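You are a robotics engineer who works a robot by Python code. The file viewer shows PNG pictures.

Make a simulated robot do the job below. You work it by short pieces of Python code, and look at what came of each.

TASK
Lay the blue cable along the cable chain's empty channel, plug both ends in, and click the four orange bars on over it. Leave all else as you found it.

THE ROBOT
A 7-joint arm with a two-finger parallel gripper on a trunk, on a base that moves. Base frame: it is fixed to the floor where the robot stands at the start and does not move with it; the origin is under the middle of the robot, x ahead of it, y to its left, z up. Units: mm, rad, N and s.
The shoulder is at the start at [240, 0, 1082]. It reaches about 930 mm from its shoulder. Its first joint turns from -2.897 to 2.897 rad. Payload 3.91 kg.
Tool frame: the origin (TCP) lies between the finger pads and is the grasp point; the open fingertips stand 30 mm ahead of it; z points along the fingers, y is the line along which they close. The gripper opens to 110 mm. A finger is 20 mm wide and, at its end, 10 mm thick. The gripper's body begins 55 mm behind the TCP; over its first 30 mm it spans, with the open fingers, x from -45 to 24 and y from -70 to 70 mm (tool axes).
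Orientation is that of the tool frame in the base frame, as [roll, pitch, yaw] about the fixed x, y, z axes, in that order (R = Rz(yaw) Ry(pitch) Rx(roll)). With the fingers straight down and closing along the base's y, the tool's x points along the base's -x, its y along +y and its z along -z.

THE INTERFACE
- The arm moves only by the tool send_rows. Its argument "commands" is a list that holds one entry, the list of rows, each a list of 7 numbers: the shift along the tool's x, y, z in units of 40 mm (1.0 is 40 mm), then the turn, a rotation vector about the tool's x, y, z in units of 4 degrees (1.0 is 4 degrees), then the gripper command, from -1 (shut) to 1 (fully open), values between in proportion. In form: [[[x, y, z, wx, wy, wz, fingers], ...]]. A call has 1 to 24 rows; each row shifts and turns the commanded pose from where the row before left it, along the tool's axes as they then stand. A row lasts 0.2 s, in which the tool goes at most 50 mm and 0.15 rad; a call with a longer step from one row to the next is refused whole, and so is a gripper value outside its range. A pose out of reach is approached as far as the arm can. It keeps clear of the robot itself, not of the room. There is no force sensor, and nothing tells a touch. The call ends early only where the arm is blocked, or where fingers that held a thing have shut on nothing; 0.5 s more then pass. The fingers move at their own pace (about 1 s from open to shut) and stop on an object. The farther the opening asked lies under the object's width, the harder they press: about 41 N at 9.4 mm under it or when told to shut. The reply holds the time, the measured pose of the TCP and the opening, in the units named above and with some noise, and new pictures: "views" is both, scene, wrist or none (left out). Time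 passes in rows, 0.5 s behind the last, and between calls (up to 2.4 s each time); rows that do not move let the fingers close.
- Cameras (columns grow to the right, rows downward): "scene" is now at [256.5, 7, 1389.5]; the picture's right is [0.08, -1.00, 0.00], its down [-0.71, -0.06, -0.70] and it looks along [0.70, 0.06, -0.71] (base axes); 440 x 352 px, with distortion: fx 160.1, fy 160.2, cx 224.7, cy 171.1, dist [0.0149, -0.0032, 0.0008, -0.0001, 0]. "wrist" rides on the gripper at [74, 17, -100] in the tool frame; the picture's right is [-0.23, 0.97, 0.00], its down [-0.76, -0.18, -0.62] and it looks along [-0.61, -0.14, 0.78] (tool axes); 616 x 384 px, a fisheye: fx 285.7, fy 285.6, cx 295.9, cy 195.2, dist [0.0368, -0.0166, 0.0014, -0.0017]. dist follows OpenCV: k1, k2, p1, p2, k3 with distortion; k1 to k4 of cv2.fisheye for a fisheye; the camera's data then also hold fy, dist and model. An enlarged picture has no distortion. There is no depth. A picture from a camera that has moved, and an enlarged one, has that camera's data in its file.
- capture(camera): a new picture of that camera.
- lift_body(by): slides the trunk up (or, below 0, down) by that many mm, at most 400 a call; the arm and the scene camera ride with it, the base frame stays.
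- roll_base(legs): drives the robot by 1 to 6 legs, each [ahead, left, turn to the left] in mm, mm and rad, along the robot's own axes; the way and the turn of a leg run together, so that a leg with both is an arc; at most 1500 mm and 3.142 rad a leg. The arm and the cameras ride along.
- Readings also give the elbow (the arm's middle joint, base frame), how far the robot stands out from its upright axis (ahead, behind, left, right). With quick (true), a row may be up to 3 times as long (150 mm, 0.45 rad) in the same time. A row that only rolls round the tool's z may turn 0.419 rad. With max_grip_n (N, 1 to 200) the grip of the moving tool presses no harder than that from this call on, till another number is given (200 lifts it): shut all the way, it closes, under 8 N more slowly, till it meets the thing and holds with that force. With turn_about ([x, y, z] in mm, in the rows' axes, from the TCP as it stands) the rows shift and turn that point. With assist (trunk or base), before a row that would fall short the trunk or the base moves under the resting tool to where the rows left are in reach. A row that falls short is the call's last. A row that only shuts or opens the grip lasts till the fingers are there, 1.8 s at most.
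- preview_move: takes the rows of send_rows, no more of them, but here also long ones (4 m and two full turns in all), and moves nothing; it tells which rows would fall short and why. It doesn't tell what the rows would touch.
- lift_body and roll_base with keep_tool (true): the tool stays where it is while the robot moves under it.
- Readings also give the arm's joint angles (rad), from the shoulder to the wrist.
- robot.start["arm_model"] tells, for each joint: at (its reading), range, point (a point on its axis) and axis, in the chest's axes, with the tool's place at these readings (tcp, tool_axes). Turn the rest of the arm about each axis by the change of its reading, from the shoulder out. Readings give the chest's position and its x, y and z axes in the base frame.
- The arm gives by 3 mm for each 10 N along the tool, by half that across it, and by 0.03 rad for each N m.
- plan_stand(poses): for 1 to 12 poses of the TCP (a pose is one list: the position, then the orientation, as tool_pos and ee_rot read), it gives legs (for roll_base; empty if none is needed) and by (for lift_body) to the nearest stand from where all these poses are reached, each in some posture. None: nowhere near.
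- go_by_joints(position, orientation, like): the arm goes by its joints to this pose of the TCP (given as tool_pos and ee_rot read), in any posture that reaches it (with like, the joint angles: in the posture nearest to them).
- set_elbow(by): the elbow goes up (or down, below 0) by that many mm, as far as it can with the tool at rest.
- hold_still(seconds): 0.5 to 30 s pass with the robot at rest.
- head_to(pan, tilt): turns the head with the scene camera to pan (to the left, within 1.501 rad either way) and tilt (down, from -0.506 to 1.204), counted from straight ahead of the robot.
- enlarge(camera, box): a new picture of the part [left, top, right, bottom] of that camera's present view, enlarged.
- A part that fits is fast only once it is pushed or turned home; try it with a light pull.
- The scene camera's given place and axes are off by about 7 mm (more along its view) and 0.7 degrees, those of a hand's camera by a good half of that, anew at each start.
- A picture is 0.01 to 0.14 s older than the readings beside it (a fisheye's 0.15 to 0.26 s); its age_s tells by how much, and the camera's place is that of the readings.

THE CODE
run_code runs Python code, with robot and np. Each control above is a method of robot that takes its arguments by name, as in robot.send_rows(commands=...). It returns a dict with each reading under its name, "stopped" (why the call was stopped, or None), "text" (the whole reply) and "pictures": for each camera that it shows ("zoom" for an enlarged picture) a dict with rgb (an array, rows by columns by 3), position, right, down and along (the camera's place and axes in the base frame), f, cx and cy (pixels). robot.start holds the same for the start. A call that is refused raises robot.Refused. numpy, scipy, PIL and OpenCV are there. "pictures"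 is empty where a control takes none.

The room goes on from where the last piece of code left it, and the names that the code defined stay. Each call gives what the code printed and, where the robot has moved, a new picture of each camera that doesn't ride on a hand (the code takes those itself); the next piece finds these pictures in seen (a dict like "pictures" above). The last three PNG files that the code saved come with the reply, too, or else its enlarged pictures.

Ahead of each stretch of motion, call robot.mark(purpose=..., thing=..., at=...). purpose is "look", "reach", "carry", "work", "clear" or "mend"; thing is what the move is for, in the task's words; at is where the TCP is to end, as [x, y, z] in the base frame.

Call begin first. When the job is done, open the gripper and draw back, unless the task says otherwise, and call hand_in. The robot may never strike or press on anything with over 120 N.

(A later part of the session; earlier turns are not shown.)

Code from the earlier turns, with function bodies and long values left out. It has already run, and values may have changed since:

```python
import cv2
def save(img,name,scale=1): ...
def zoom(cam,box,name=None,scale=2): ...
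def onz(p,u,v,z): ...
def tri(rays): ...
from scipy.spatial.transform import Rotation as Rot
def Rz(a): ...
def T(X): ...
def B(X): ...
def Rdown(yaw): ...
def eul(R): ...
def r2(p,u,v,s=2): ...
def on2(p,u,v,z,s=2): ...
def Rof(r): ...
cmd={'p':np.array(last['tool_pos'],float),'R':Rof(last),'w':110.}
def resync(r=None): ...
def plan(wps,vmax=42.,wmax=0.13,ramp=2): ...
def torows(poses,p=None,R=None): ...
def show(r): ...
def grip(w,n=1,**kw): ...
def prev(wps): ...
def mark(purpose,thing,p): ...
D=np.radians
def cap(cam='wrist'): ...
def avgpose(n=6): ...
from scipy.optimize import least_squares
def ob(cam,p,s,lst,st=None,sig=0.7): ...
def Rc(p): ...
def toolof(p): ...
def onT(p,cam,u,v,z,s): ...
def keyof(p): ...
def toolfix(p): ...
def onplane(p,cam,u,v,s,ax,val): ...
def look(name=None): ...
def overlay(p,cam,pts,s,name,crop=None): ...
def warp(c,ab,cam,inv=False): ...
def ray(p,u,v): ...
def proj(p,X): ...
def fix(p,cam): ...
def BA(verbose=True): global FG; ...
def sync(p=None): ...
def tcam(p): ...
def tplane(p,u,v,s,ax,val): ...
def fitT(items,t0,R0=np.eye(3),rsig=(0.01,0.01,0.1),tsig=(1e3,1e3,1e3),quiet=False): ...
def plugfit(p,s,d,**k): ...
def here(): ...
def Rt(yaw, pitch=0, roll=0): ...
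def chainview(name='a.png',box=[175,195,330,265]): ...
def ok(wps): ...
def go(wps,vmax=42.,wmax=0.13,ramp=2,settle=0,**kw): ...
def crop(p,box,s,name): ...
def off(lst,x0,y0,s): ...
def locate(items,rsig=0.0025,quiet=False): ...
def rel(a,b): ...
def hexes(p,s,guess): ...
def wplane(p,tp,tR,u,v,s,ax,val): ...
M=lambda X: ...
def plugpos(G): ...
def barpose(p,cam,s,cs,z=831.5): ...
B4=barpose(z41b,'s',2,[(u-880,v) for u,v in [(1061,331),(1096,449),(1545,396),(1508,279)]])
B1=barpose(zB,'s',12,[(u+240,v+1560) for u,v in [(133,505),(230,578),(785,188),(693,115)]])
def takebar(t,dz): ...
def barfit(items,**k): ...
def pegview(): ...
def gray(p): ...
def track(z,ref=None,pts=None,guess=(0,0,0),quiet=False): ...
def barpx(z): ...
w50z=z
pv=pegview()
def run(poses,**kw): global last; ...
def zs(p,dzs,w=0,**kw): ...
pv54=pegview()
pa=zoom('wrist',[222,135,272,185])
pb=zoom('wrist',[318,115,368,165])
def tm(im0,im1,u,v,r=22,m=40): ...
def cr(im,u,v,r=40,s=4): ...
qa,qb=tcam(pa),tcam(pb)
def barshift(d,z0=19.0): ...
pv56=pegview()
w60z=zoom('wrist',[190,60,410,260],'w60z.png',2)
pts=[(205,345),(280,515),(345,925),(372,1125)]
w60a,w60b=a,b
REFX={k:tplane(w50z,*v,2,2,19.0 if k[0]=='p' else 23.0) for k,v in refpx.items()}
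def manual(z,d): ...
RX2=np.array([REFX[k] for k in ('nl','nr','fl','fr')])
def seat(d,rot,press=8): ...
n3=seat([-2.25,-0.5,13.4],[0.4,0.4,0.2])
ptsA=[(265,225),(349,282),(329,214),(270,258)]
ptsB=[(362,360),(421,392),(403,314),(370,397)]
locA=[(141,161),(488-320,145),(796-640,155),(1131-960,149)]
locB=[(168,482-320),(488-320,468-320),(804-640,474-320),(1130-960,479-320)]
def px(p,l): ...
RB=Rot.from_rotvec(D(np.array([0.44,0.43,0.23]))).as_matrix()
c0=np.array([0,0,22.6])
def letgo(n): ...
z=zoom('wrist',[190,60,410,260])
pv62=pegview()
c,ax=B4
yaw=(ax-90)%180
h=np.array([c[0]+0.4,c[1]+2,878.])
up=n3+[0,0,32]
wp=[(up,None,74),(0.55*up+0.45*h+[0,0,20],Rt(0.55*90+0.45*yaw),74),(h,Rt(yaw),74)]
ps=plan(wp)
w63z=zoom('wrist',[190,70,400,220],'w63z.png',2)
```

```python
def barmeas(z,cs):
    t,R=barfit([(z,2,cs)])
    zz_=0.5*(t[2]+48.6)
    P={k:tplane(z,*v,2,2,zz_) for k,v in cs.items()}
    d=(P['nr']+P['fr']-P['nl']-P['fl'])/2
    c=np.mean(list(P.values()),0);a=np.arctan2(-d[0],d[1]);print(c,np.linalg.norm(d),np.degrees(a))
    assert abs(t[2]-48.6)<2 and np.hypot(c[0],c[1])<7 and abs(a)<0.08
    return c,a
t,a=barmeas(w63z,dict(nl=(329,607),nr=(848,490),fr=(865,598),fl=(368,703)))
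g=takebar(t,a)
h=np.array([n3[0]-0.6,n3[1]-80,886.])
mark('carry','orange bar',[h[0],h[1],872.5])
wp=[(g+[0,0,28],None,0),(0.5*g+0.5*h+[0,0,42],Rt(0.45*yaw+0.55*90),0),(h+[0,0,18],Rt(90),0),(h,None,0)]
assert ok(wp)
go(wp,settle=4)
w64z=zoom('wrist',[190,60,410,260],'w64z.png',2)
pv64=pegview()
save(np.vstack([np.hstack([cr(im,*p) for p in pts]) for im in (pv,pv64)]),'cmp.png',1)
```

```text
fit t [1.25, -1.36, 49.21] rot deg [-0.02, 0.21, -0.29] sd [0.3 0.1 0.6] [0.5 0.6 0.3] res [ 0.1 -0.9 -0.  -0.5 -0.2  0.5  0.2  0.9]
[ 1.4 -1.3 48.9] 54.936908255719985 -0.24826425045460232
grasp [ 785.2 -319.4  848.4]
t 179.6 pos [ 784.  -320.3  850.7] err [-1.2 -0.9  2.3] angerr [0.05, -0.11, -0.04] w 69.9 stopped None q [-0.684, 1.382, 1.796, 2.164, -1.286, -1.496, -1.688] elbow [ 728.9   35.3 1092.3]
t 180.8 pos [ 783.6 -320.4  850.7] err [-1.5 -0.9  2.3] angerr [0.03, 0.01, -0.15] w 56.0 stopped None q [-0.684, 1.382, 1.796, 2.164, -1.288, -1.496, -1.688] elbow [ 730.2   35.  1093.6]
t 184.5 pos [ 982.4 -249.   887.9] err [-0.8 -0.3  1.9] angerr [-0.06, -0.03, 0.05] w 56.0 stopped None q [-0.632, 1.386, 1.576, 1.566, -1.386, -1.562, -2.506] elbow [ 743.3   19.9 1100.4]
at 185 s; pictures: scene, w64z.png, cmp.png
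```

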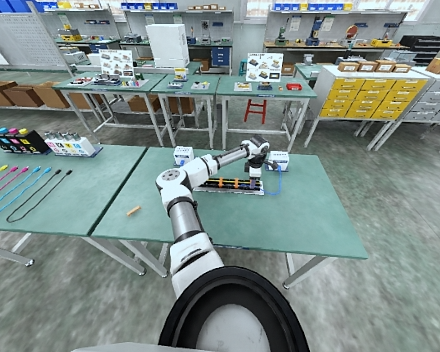

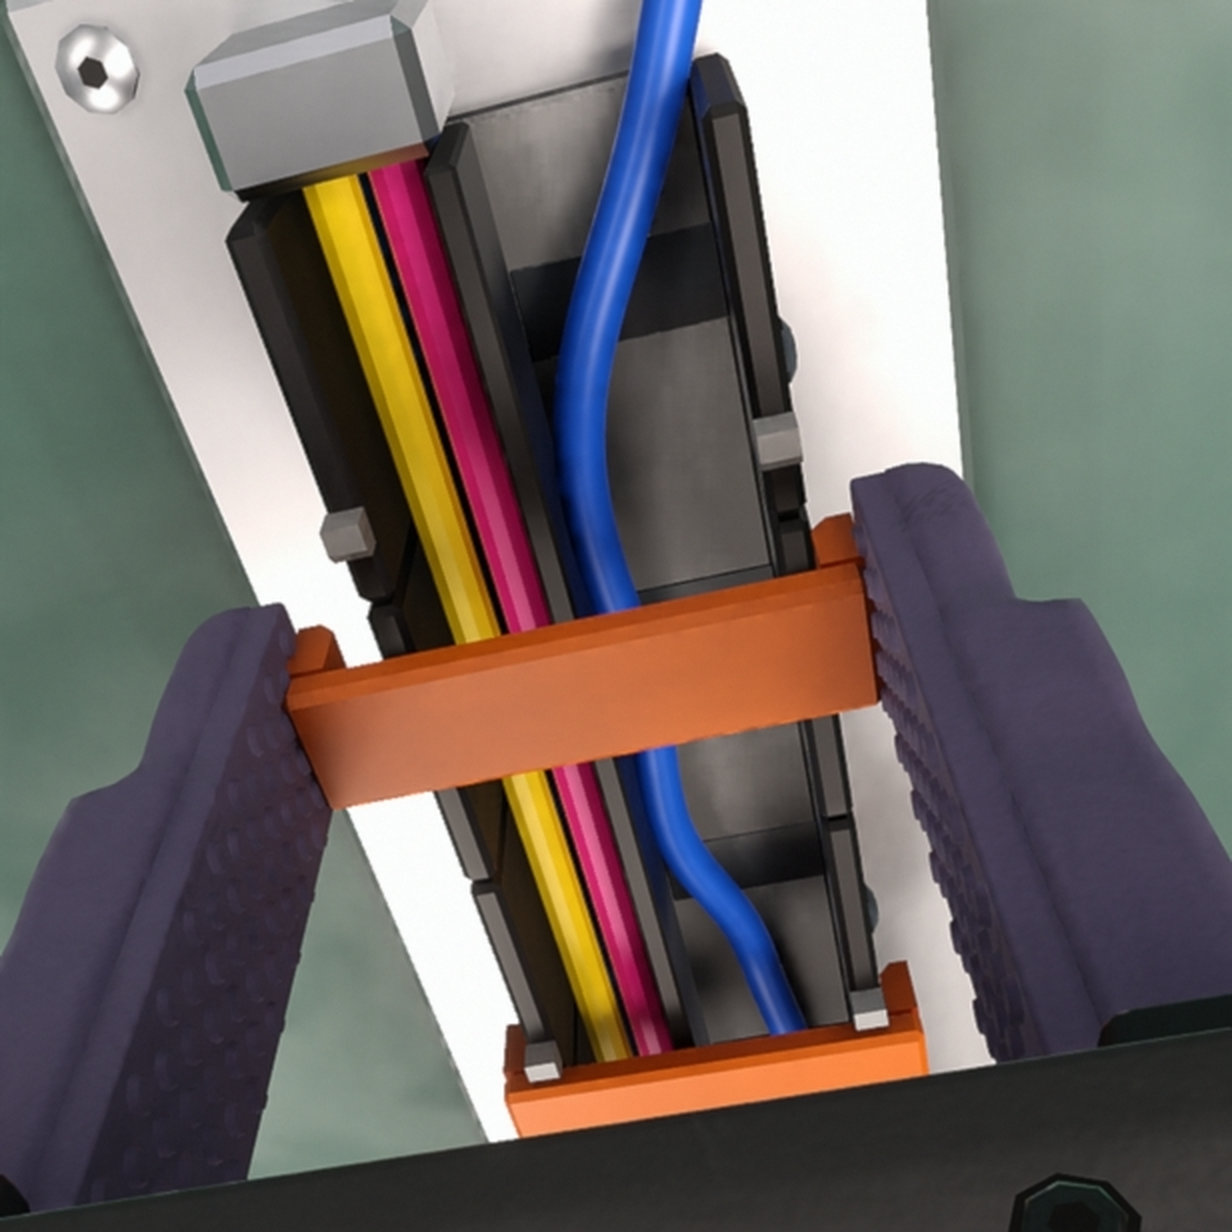

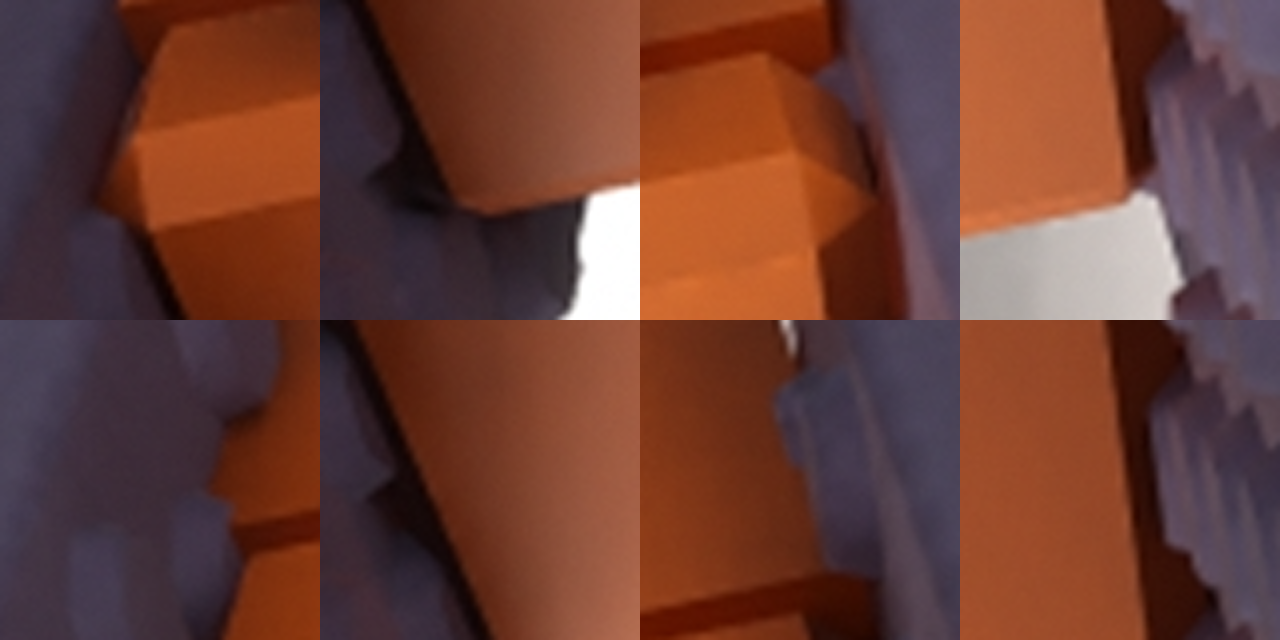

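```python
def corners(pvx,guess):
    return np.hstack([cr(pvx,p[0]+g[0],p[1]+g[1]) for p,g in zip(pts,guess)])
gs=[(30,70),(27,60),(8,72),(9,66)]
save(np.vstack([corners(pv,[(0,0)]*4),corners(pv64,gs)]),'cmp.png',1)
RX3=np.array([tplane(w60z,*v,2,2,zz_) for v,zz_ in (((342,568),32.5),((770,475),32.5),((479,905),36),((833,843),36),((538,1085),32.5),((861,1030),32.5))])
sh=track(w64z,ref=w60z,pts=RX3,guess=(3.5,1.5,1.5))
```

```text
shift [3.01, 1.22, 0.94] rot [-0.4, -0.21, -0.18] ncc 0.94 rms 0.16
at 185 s; pictures: cmp.png
```

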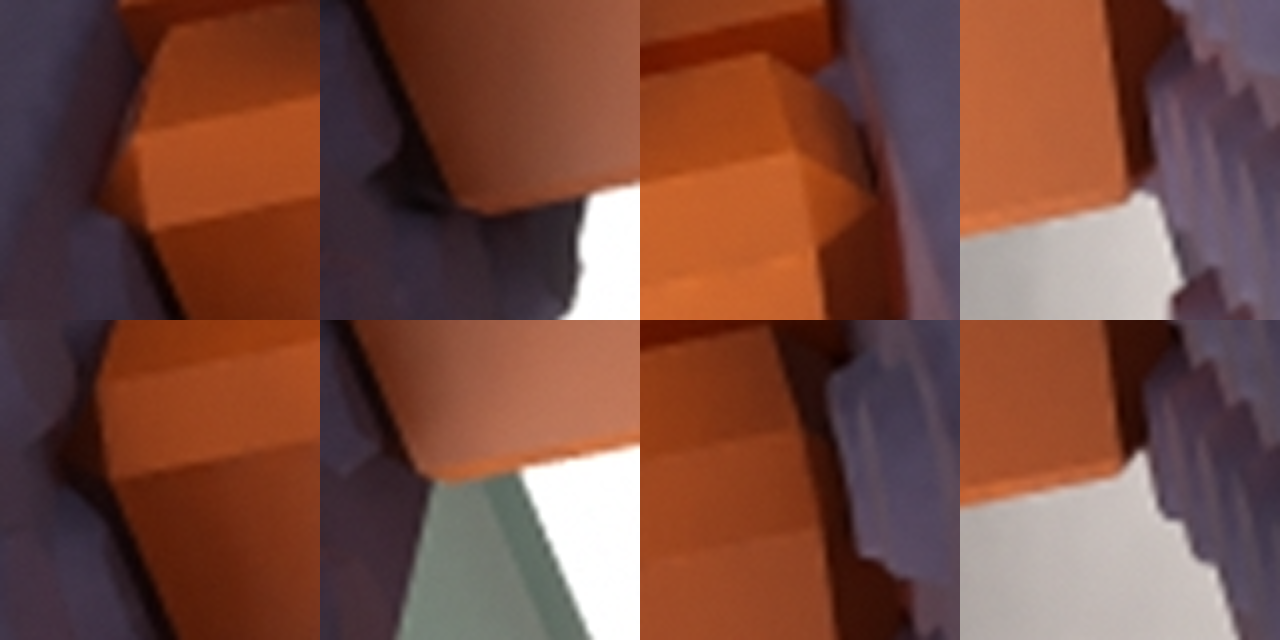

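```python
bs=barshift([(19.75,52),(15.25,47.25),(8.25,61),(7.5,54)])
d=np.array([1.02,0.8,13.95])-bs;print(d)
assert 3.5<d[0]<5.5 and 13<d[2]<15.5
def seat(d,rot,press=8):
    Rn=cmd['R']@Rot.from_rotvec(D(np.array(rot,float))).as_matrix()
    c=np.array([0,0,23.])
    n=T(cmd['p']+cmd['R']@(c+np.array(d,float))-Rn@c);print('seat',n)
    h=d[2]
    mark('carry','orange bar',n)
    run([(B(n+[0,0,k]),Rn,0) for k in (h-1,h-3,7,4)])
    mark('work','orange bar',n)
    run([(B(n+[0,0,k]),Rn,0) for k in (1,-2,-5,-press,-press,-press)])
    return n
n4=seat(d,[0,0.2,0])
w65z=zoom('wrist',[190,60,410,260],'w65z.png',2)
pv65=pegview(); save(np.hstack([pv,pv65]),'pv65.png',1)
RX4=np.array([REFX[k] for k in ('pl','pr','fl','fr')]+[tplane(w50z,388,790,2,2,19),tplane(w50z,818,708,2,2,19)])
track(w65z,ref=w50z,pts=RX4,guess=bs)
```

```text
[-3.51, -0.03, -0.54] [-0.91, 1.34, 1.8, 1.45, -0.41, -2.07, -0.37, -0.52] [0.  0.  0.1]
[ 4.5  0.8 14.5]
seat [ 982.3 -253.2  871.5]
t 185.8 pos [ 981.2 -253.6  877.4] err [-1.1 -0.5  1.9] angerr [0.09, -0.32, -0.13] w 56.0 stopped None q [-0.628, 1.368, 1.585, 1.566, -1.367, -1.55, -2.513] elbow [ 741.    16.8 1094.2]
t 187.1 pos [ 980.8 -253.7  872.1] err [-1.5 -0.5  8.6] angerr [0.14, -0.21, -0.01] w 56.0 stopped None q [-0.62, 1.36, 1.587, 1.552, -1.36, -1.55, -2.508] elbow [ 740.5   14.7 1093.6]
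shift [-3.65, -0.0, -0.15] rot [0.11, -0.09, 0.12] ncc 0.85 rms 0.17
at 187 s; pictures: scene, w65z.png, pv65.png
```

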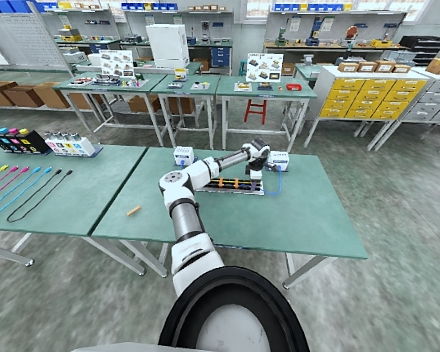

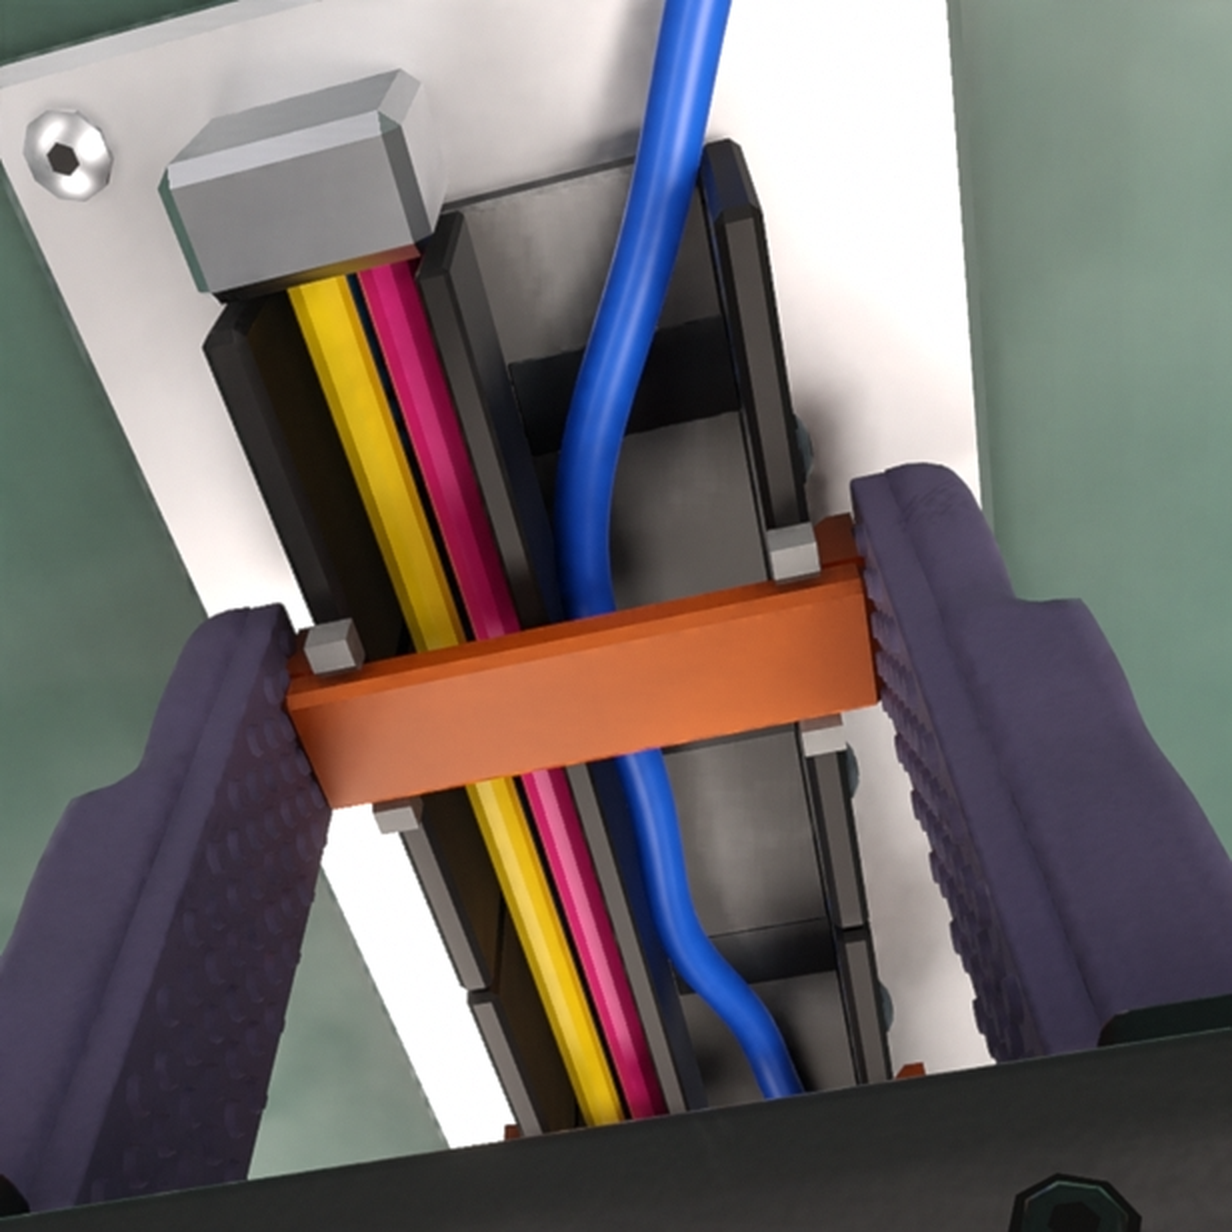

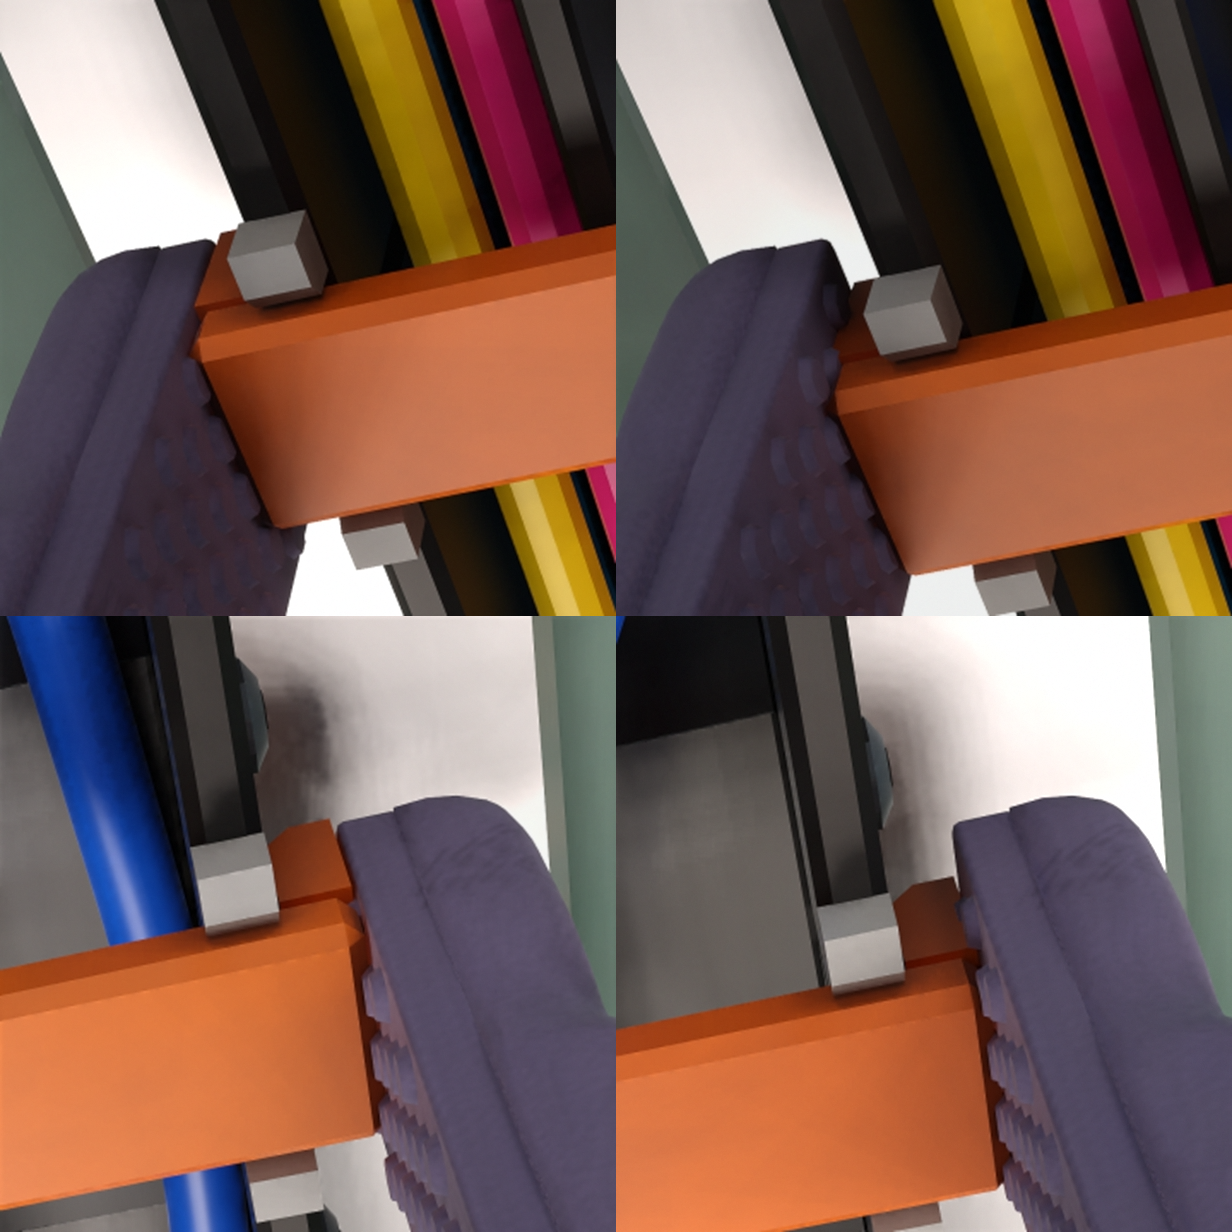

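```python
letgo(n4)
w66z=zoom('wrist',[190,60,410,260]); track(w66z,ref=w50z,pts=RX4,guess=bs)
pv66=pegview(); save(np.hstack([pv56,pv66]),'pv66.png',1)
# bar against pegs, compared with the first bar after release
def rel(pv1,g):
    out={}
    for nm,L in (('peg',[(qa,0,(280,255),19),(qb,616,(235,880),19),(qa,0,(385,548),19)]),('bar',[(qa,0,(208,330),22),(qb,616,(350,912),22),(qa,0,(280,520),19),(qb,616,(376,1132),19)])):
        X=[];U=[]
        for q,o,(u,v),zz_ in L:
            r=20;m=14
            a=pv56[v-r:v+r+1,u-r:u+r+1].astype(np.float32);P=np.pad(pv1,((60,60),(0,0),(0,0)),mode='edge');b=P[60+v+g[1]-r-m:60+v+g[1]+r+m+1,u+g[0]-r-m:u+g[0]+r+m+1].astype(np.float32)
            res=cv2.matchTemplate(b,a,cv2.TM_CCOEFF_NORMED);j,i=np.unravel_index(res[1:-1,1:-1].argmax(),(res.shape[0]-2,res.shape[1]-2));i+=1;j+=1
            sp=lambda l,c,r:0.5*(l-r)/(l-2*c+r-1e-9)
            X.append((q,tplane(pa if o==0 else pb,u,v-o,1,2,zz_)));U.append(np.array([u+g[0]+i-m+sp(*res[j,i-1:i+2]),v-o+g[1]+j-m+sp(*res[j-1:j+2,i])]))
        s=least_squares(lambda x:np.ravel([proj(q,P+x)-u for (q,P),u in zip(X,U)]),np.zeros(3));out[nm]=s.x
        print(nm,np.round(s.x,2).tolist(),np.round(s.fun,1).tolist())
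    print('bar - pegs',np.round(out['bar']-out['peg'],2).tolist())
rel(pv66,(15,45)); rel(pv62,(14,-16)); rel(pv54,(0,-22))
```

```text
t 187.7 pos [ 980.8 -253.8  872.1] err [-1.5 -0.6  2.1] angerr [0.14, -0.21, -0.01] w 56.0 stopped None q [-0.621, 1.361, 1.587, 1.557, -1.358, -1.552, -2.512] elbow [ 740.5   14.7 1093.6]
t 188.8 pos [ 980.4 -254.8  870.7] err [-1.9 -1.6  0.7] angerr [0.14, -0.21, -0.01] w 69.9 stopped None q [-0.623, 1.356, 1.59, 1.56, -1.354, -1.548, -2.515] elbow [ 742.2   16.4 1091. ]
shift [-3.11, -1.31, -3.23] rot [6.18, 10.76, -1.2] ncc 0.63 rms 13.07
peg [-2.11, -0.76, -1.22] [-2.3, -15.3, -4.4, 3.5, 7.6, 12.7]
bar [-0.17, 0.66, -6.12] [0.6, -23.0, -2.3, 13.1, -3.9, -1.7, 5.5, 10.5]
bar - pegs [1.94, 1.42, -4.9]
peg [1.18, 0.8, -0.52] [3.0, -0.9, 1.9, 2.6, -5.5, -2.0]
bar [1.64, 1.24, -1.35] [-0.2, 0.1, 0.5, 1.0, -0.2, -0.5, -0.2, -0.7]
bar - pegs [0.47, 0.45, -0.83]
peg [0.49, 0.04, 2.21] [2.7, -0.6, 0.1, -0.2, -3.1, 0.8]
bar [0.4, 0.2, 2.06] [2.6, 15.9, 1.0, -2.1, -4.6, -9.8, 0.8, -4.0]
bar - pegs [-0.09, 0.16, -0.15]
at 189 s; pictures: scene, pv66.png
```

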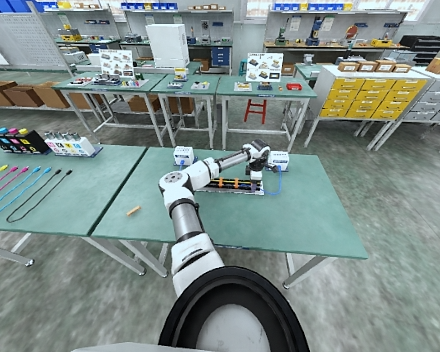

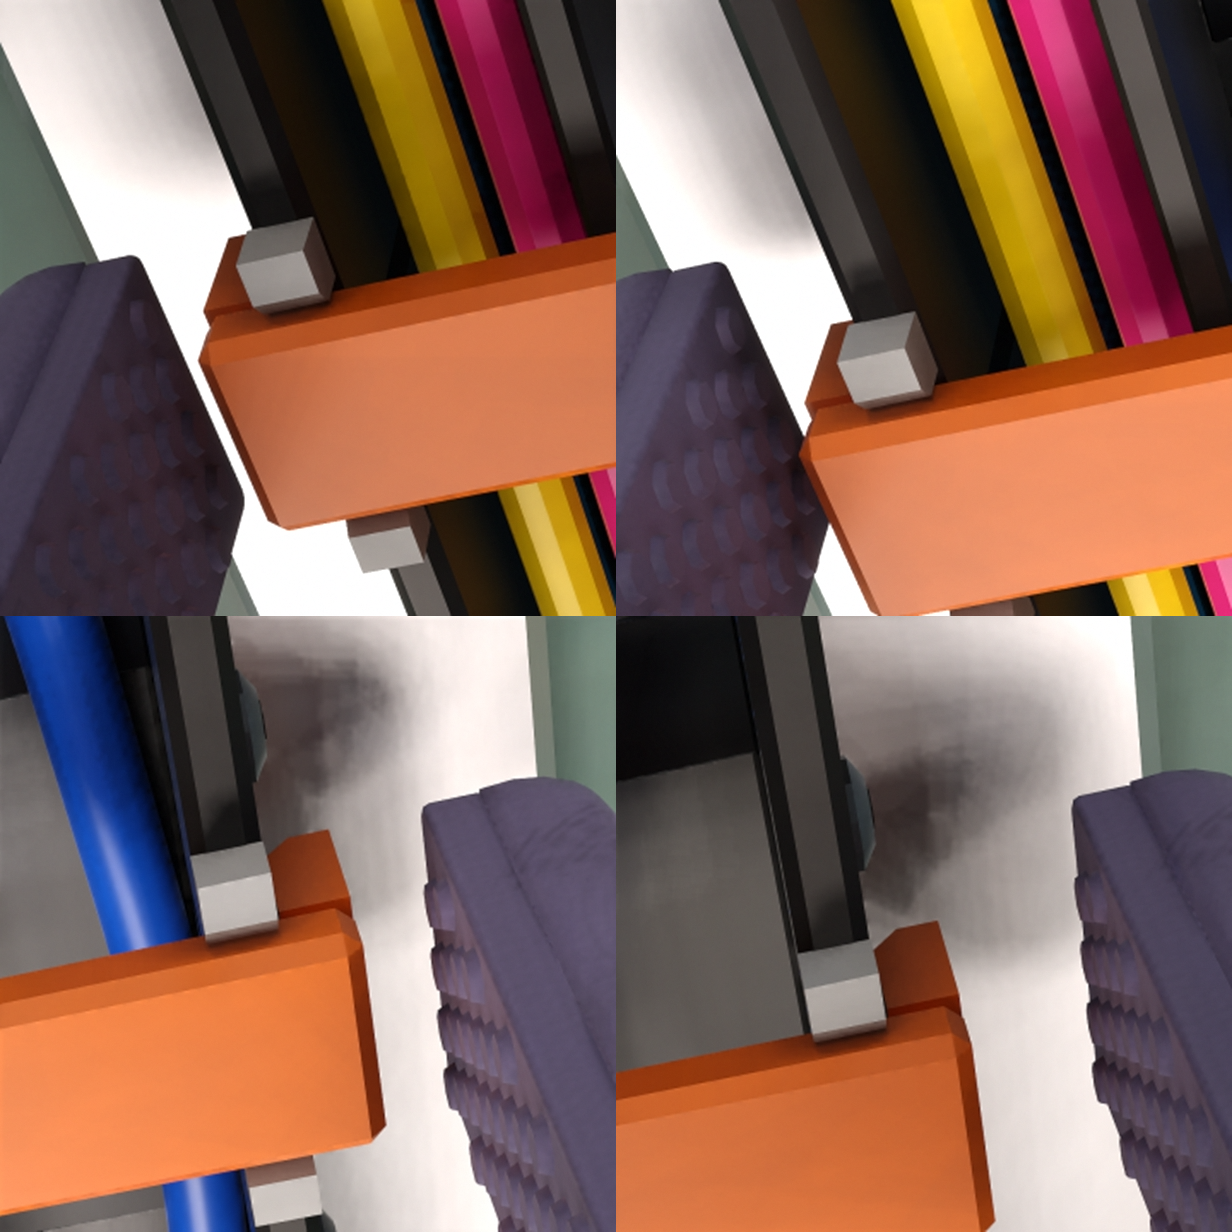

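```python
c,ax=B1; yaw=(ax-90)%180
h=np.array([c[0]+0.4,c[1]+2,878.])
up=n4+[0,0,34]
wp=[(up,None,74),(0.85*up+0.15*h+[0,0,14],Rt(0.85*90+0.15*yaw),74),(0.2*up+0.8*h+[0,0,20],Rt(0.2*90+0.8*yaw),74),(h,Rt(yaw),74)]
assert ok(wp+[(h-[0,0,29],None,74)])
ps=plan(wp)
print([np.round(T(p[0])).tolist() for p in ps])
mark('reach','orange bar',h-[0,0,28])
run(ps+[ps[-1]]*4)
w67z=zoom('wrist',[190,70,400,220],'w67z.png',2)
```

```text
[[982.0, -253.0, 886.0], [982.0, -253.0, 906.0], [973.0, -225.0, 913.0], [958.0, -179.0, 915.0], [945.0, -142.0, 915.0], [933.0, -106.0, 915.0], [921.0, -70.0, 914.0], [909.0, -33.0, 914.0], [897.0, 3.0, 912.0], [884.0, 40.0, 911.0], [872.0, 76.0, 910.0], [860.0, 112.0, 908.0], [848.0, 148.0, 906.0], [836.0, 184.0, 903.0], [824.0, 220.0, 898.0], [813.0, 255.0, 888.0], [805.0, 279.0, 881.0], [801.0, 291.0, 878.0]]
t 193.3 pos [799.9 291.9 879.4] err [-0.8  1.4  1.4] angerr [0.15, 0.0, -0.09] w 73.7 stopped None q [-1.628, 1.435, 1.632, 1.456, -1.44, -1.492, -0.761] elbow [ 451.6  197.9 1114.3]
at 193 s; pictures: scene, w67z.png
```

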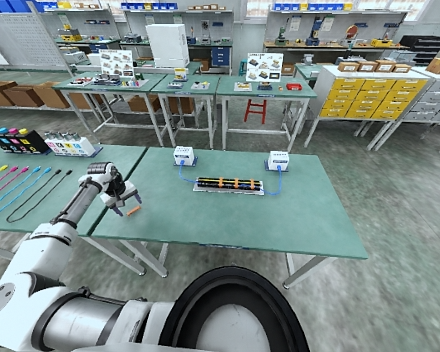

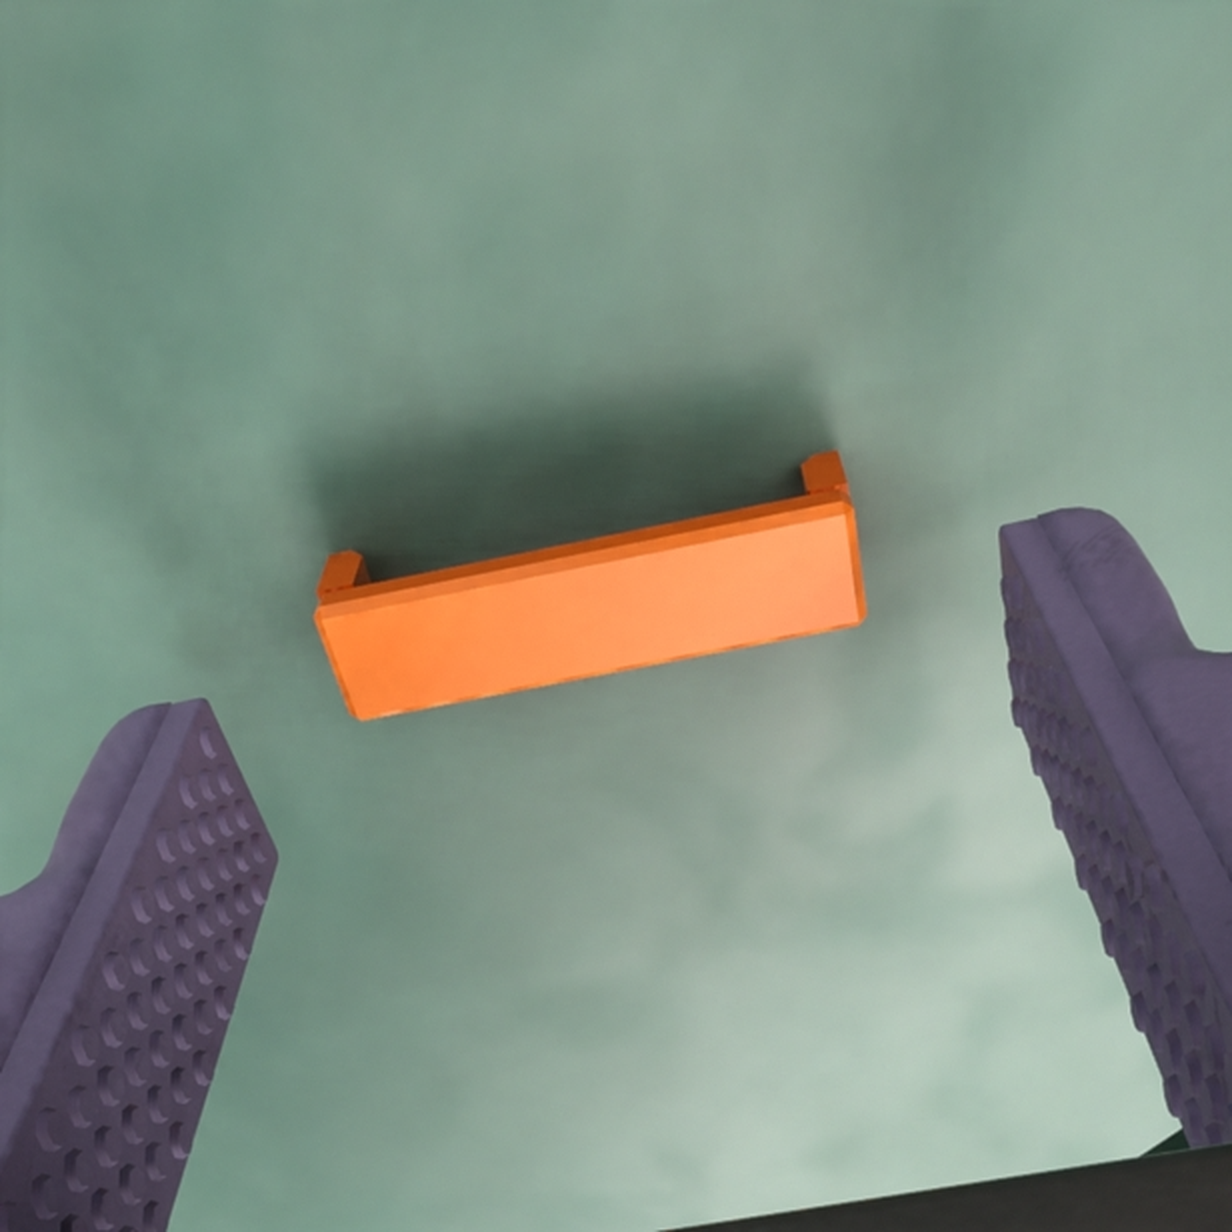

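```python
s67=zoom('scene',[165,135,300,210],'s67.png',3)
t,a=barmeas(w67z,dict(nl=(323,620),nr=(844,513),fr=(859,622),fl=(360,717)))
g=takebar(t,a)
h=np.array([983.2,-11.5,886.])
mark('carry','orange bar',[h[0],h[1],872.5])
wp=[(g+[0,0,28],None,0),(0.5*g+0.5*h+[0,0,44],Rt(0.45*yaw+0.55*90),0),(h+[0,0,18],Rt(90),0),(h,None,0)]
assert ok(wp)
go(wp,settle=4)
w68z=zoom('wrist',[190,60,410,260],'w68z.png',2)
pv68=pegview()
save(np.vstack([corners(pv,[(0,0)]*4),corners(pv68,[(0,0)]*4)]),'cmp.png',1)
```

```text
fit t [-0.07, -2.27, 47.97] rot deg [-0.04, 0.11, 0.83] sd [0.3 0.1 0.6] [0.5 0.6 0.3] res [-0.  -0.7  0.  -0.1 -0.2  0.   0.2  0.7]
[-0.2 -2.3 48.3] 55.14361332338897 0.8776107469754987
grasp [802.7 289.4 849. ]
t 194.6 pos [799.4 287.7 850.9] err [-3.3 -1.7  1.9] angerr [0.27, -0.02, -0.07] w 69.6 stopped None q [-1.616, 1.407, 1.674, 1.435, -1.419, -1.447, -0.747] elbow [ 454.1  195.3 1104.7]
t 195.8 pos [799.2 287.7 850.8] err [-3.5 -1.7  1.8] angerr [0.27, -0.02, -0.07] w 55.9 stopped None q [-1.616, 1.407, 1.674, 1.435, -1.419, -1.447, -0.745] elbow [ 454.1  195.3 1104.7]
t 199.3 pos [984.7 -11.6 887.7] err [ 1.5 -0.1  1.7] angerr [0.23, 0.03, 0.16] w 55.9 stopped None q [-1.023, 1.403, 1.583, 1.503, -1.403, -1.552, -2.056] elbow [ 650.4  125.8 1106. ]
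at 199 s; pictures: scene, s67.png, w68z.png, cmp.png
```

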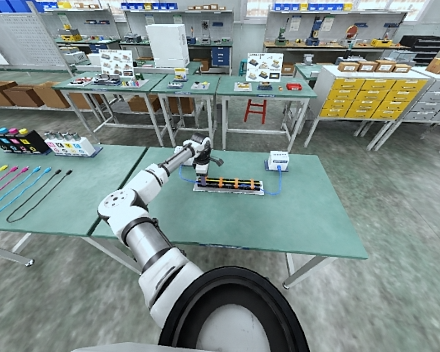

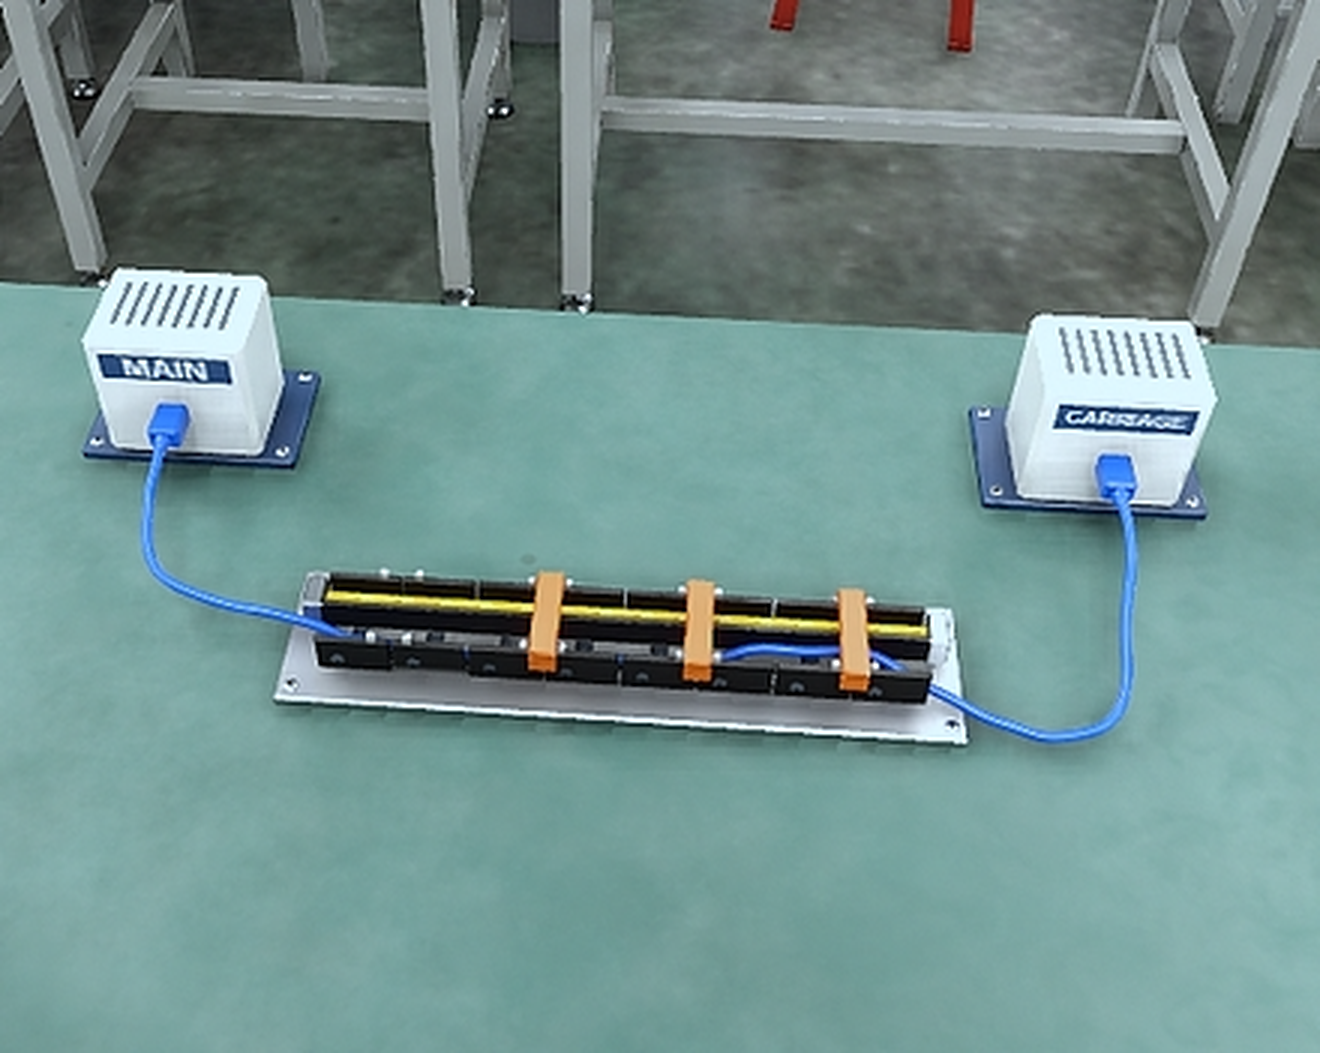

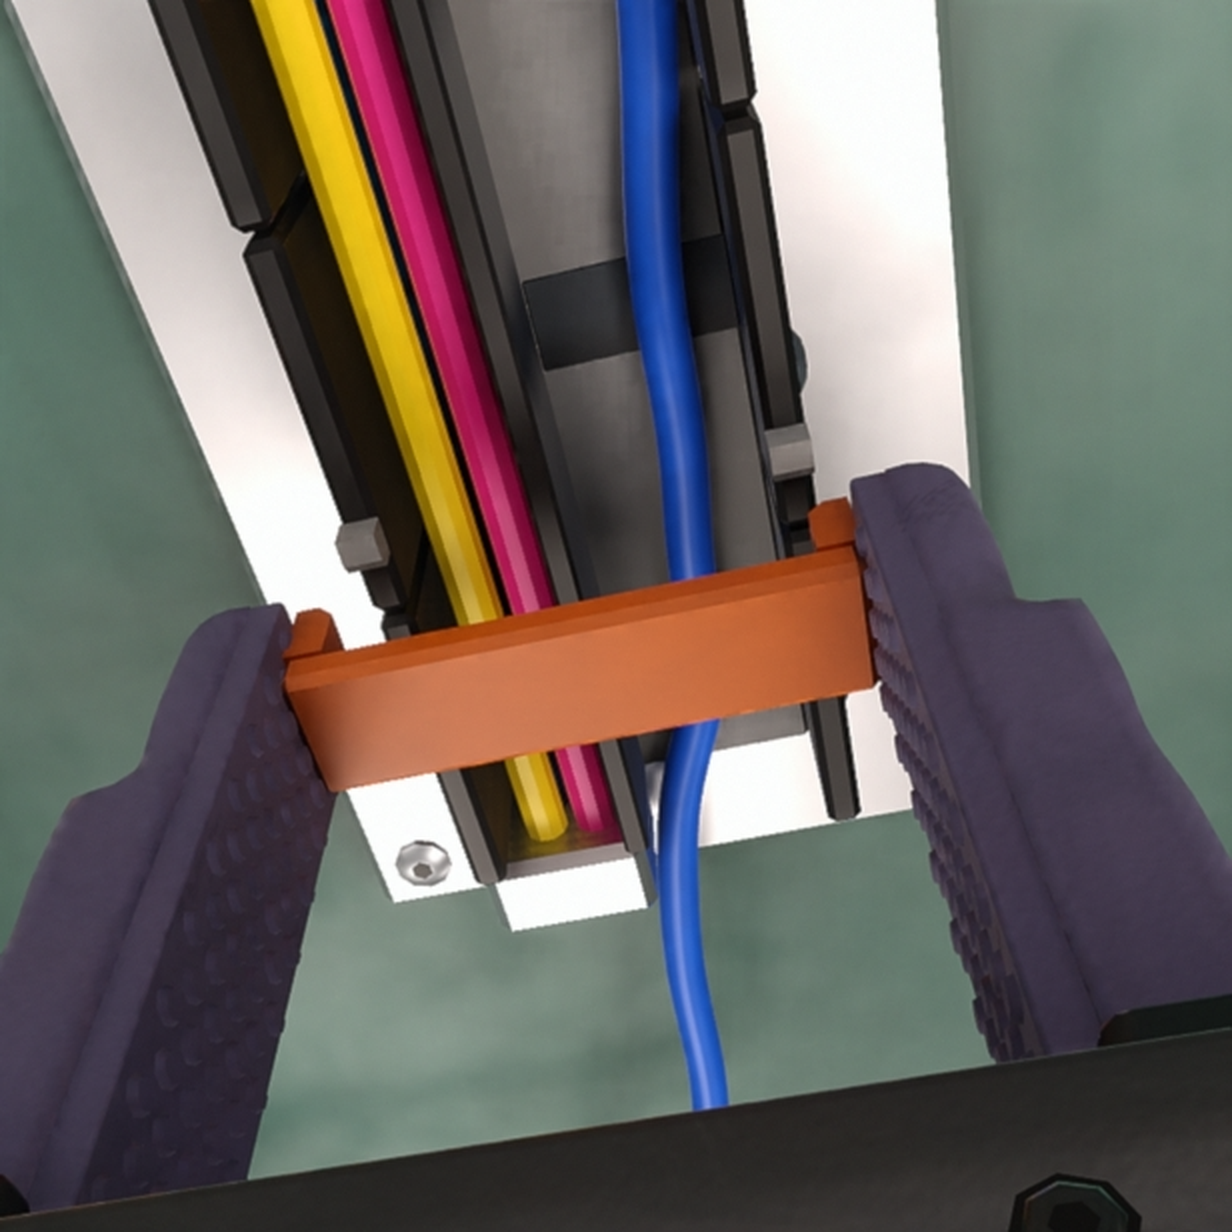

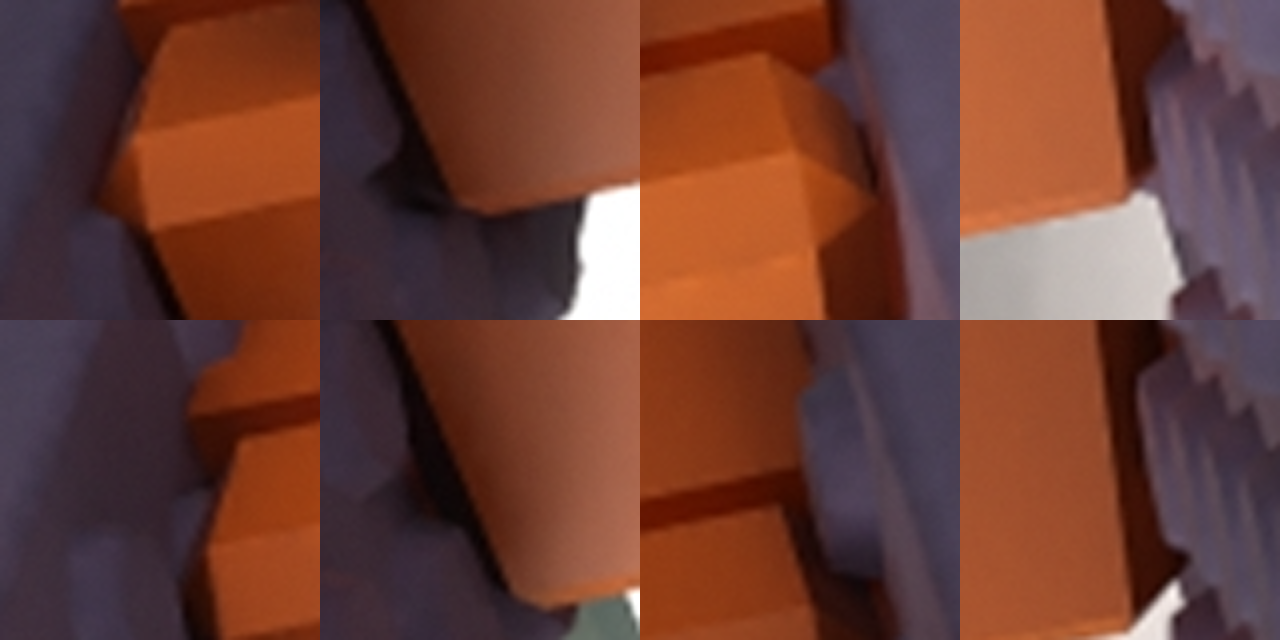

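```python
bs=barshift([(17.75,23),(15,18.5),(3.25,33.5),(1,27)])
RX5=np.array([tplane(w60z,*v,2,2,zz_) for v,zz_ in (((342,568),32.5),((770,475),32.5),((238,258),36),((716,141),36))])
sh=track(w68z,ref=w60z,pts=RX5,guess=(1.5,2.5,0.8))
d=np.array([-1.94,-0.5,13.01])+sh-bs;print(d)
manual(w68z,dict(nl=(259,232),nr=(737,113),pl=(359,550),pr=(790,460)))
```

```text
[-2.58, -0.02, 1.13] [0.32, 2.3, 0.96, 2.78, -1.44, -3.19, 0.29, -1.56] [0.  0.  0.1]
shift [1.32, 2.19, 1.65] rot [-0.06, -0.06, -0.06] ncc 0.97 rms 0.09
[ 2.   1.7 13.5]
manual [-0.67, 1.56, 14.43] [-0.3, 0.12, 0.33] [ 0.5  0.3  0.2 -0.3 -0.4  0.4 -0.4 -0.3]
at 199 s; pictures: none, as the robot has not moved
```

```python
n1=seat([2.0,1.7,13.5],[0.3,0.3,-0.1])
w69z=zoom('wrist',[190,60,410,260],'w69z.png',2)
pv69=pegview(); save(np.hstack([pv,pv69]),'pv69.png',1)
RX6=np.array([REFX[k] for k in ('pl','pr','nl','nr')]+[tplane(w50z,388,790,2,2,19),tplane(w50z,818,708,2,2,19)])
track(w69z,ref=w50z,pts=RX6,guess=bs)
```

```text
seat [981.4 -13.4 872.5]
t 200.4 pos [982.3 -13.4 877. ] err [ 1.  -0.   0.5] angerr [0.13, -0.08, 0.06] w 55.9 stopped None q [-1.031, 1.396, 1.604, 1.515, -1.398, -1.522, -2.063] elbow [ 648.   128.7 1104.1]
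t 201.7 pos [981.8 -12.8 874.1] err [0.4 0.6 9.6] angerr [0.19, -0.13, 0.06] w 55.9 stopped None q [-1.03, 1.388, 1.606, 1.508, -1.389, -1.518, -2.059] elbow [ 646.   125.3 1097.7]
shift [-2.48, 0.02, 1.12] rot [-0.23, 0.08, 0.16] ncc 0.94 rms 0.18
at 202 s; pictures: scene, w69z.png, pv69.png
```

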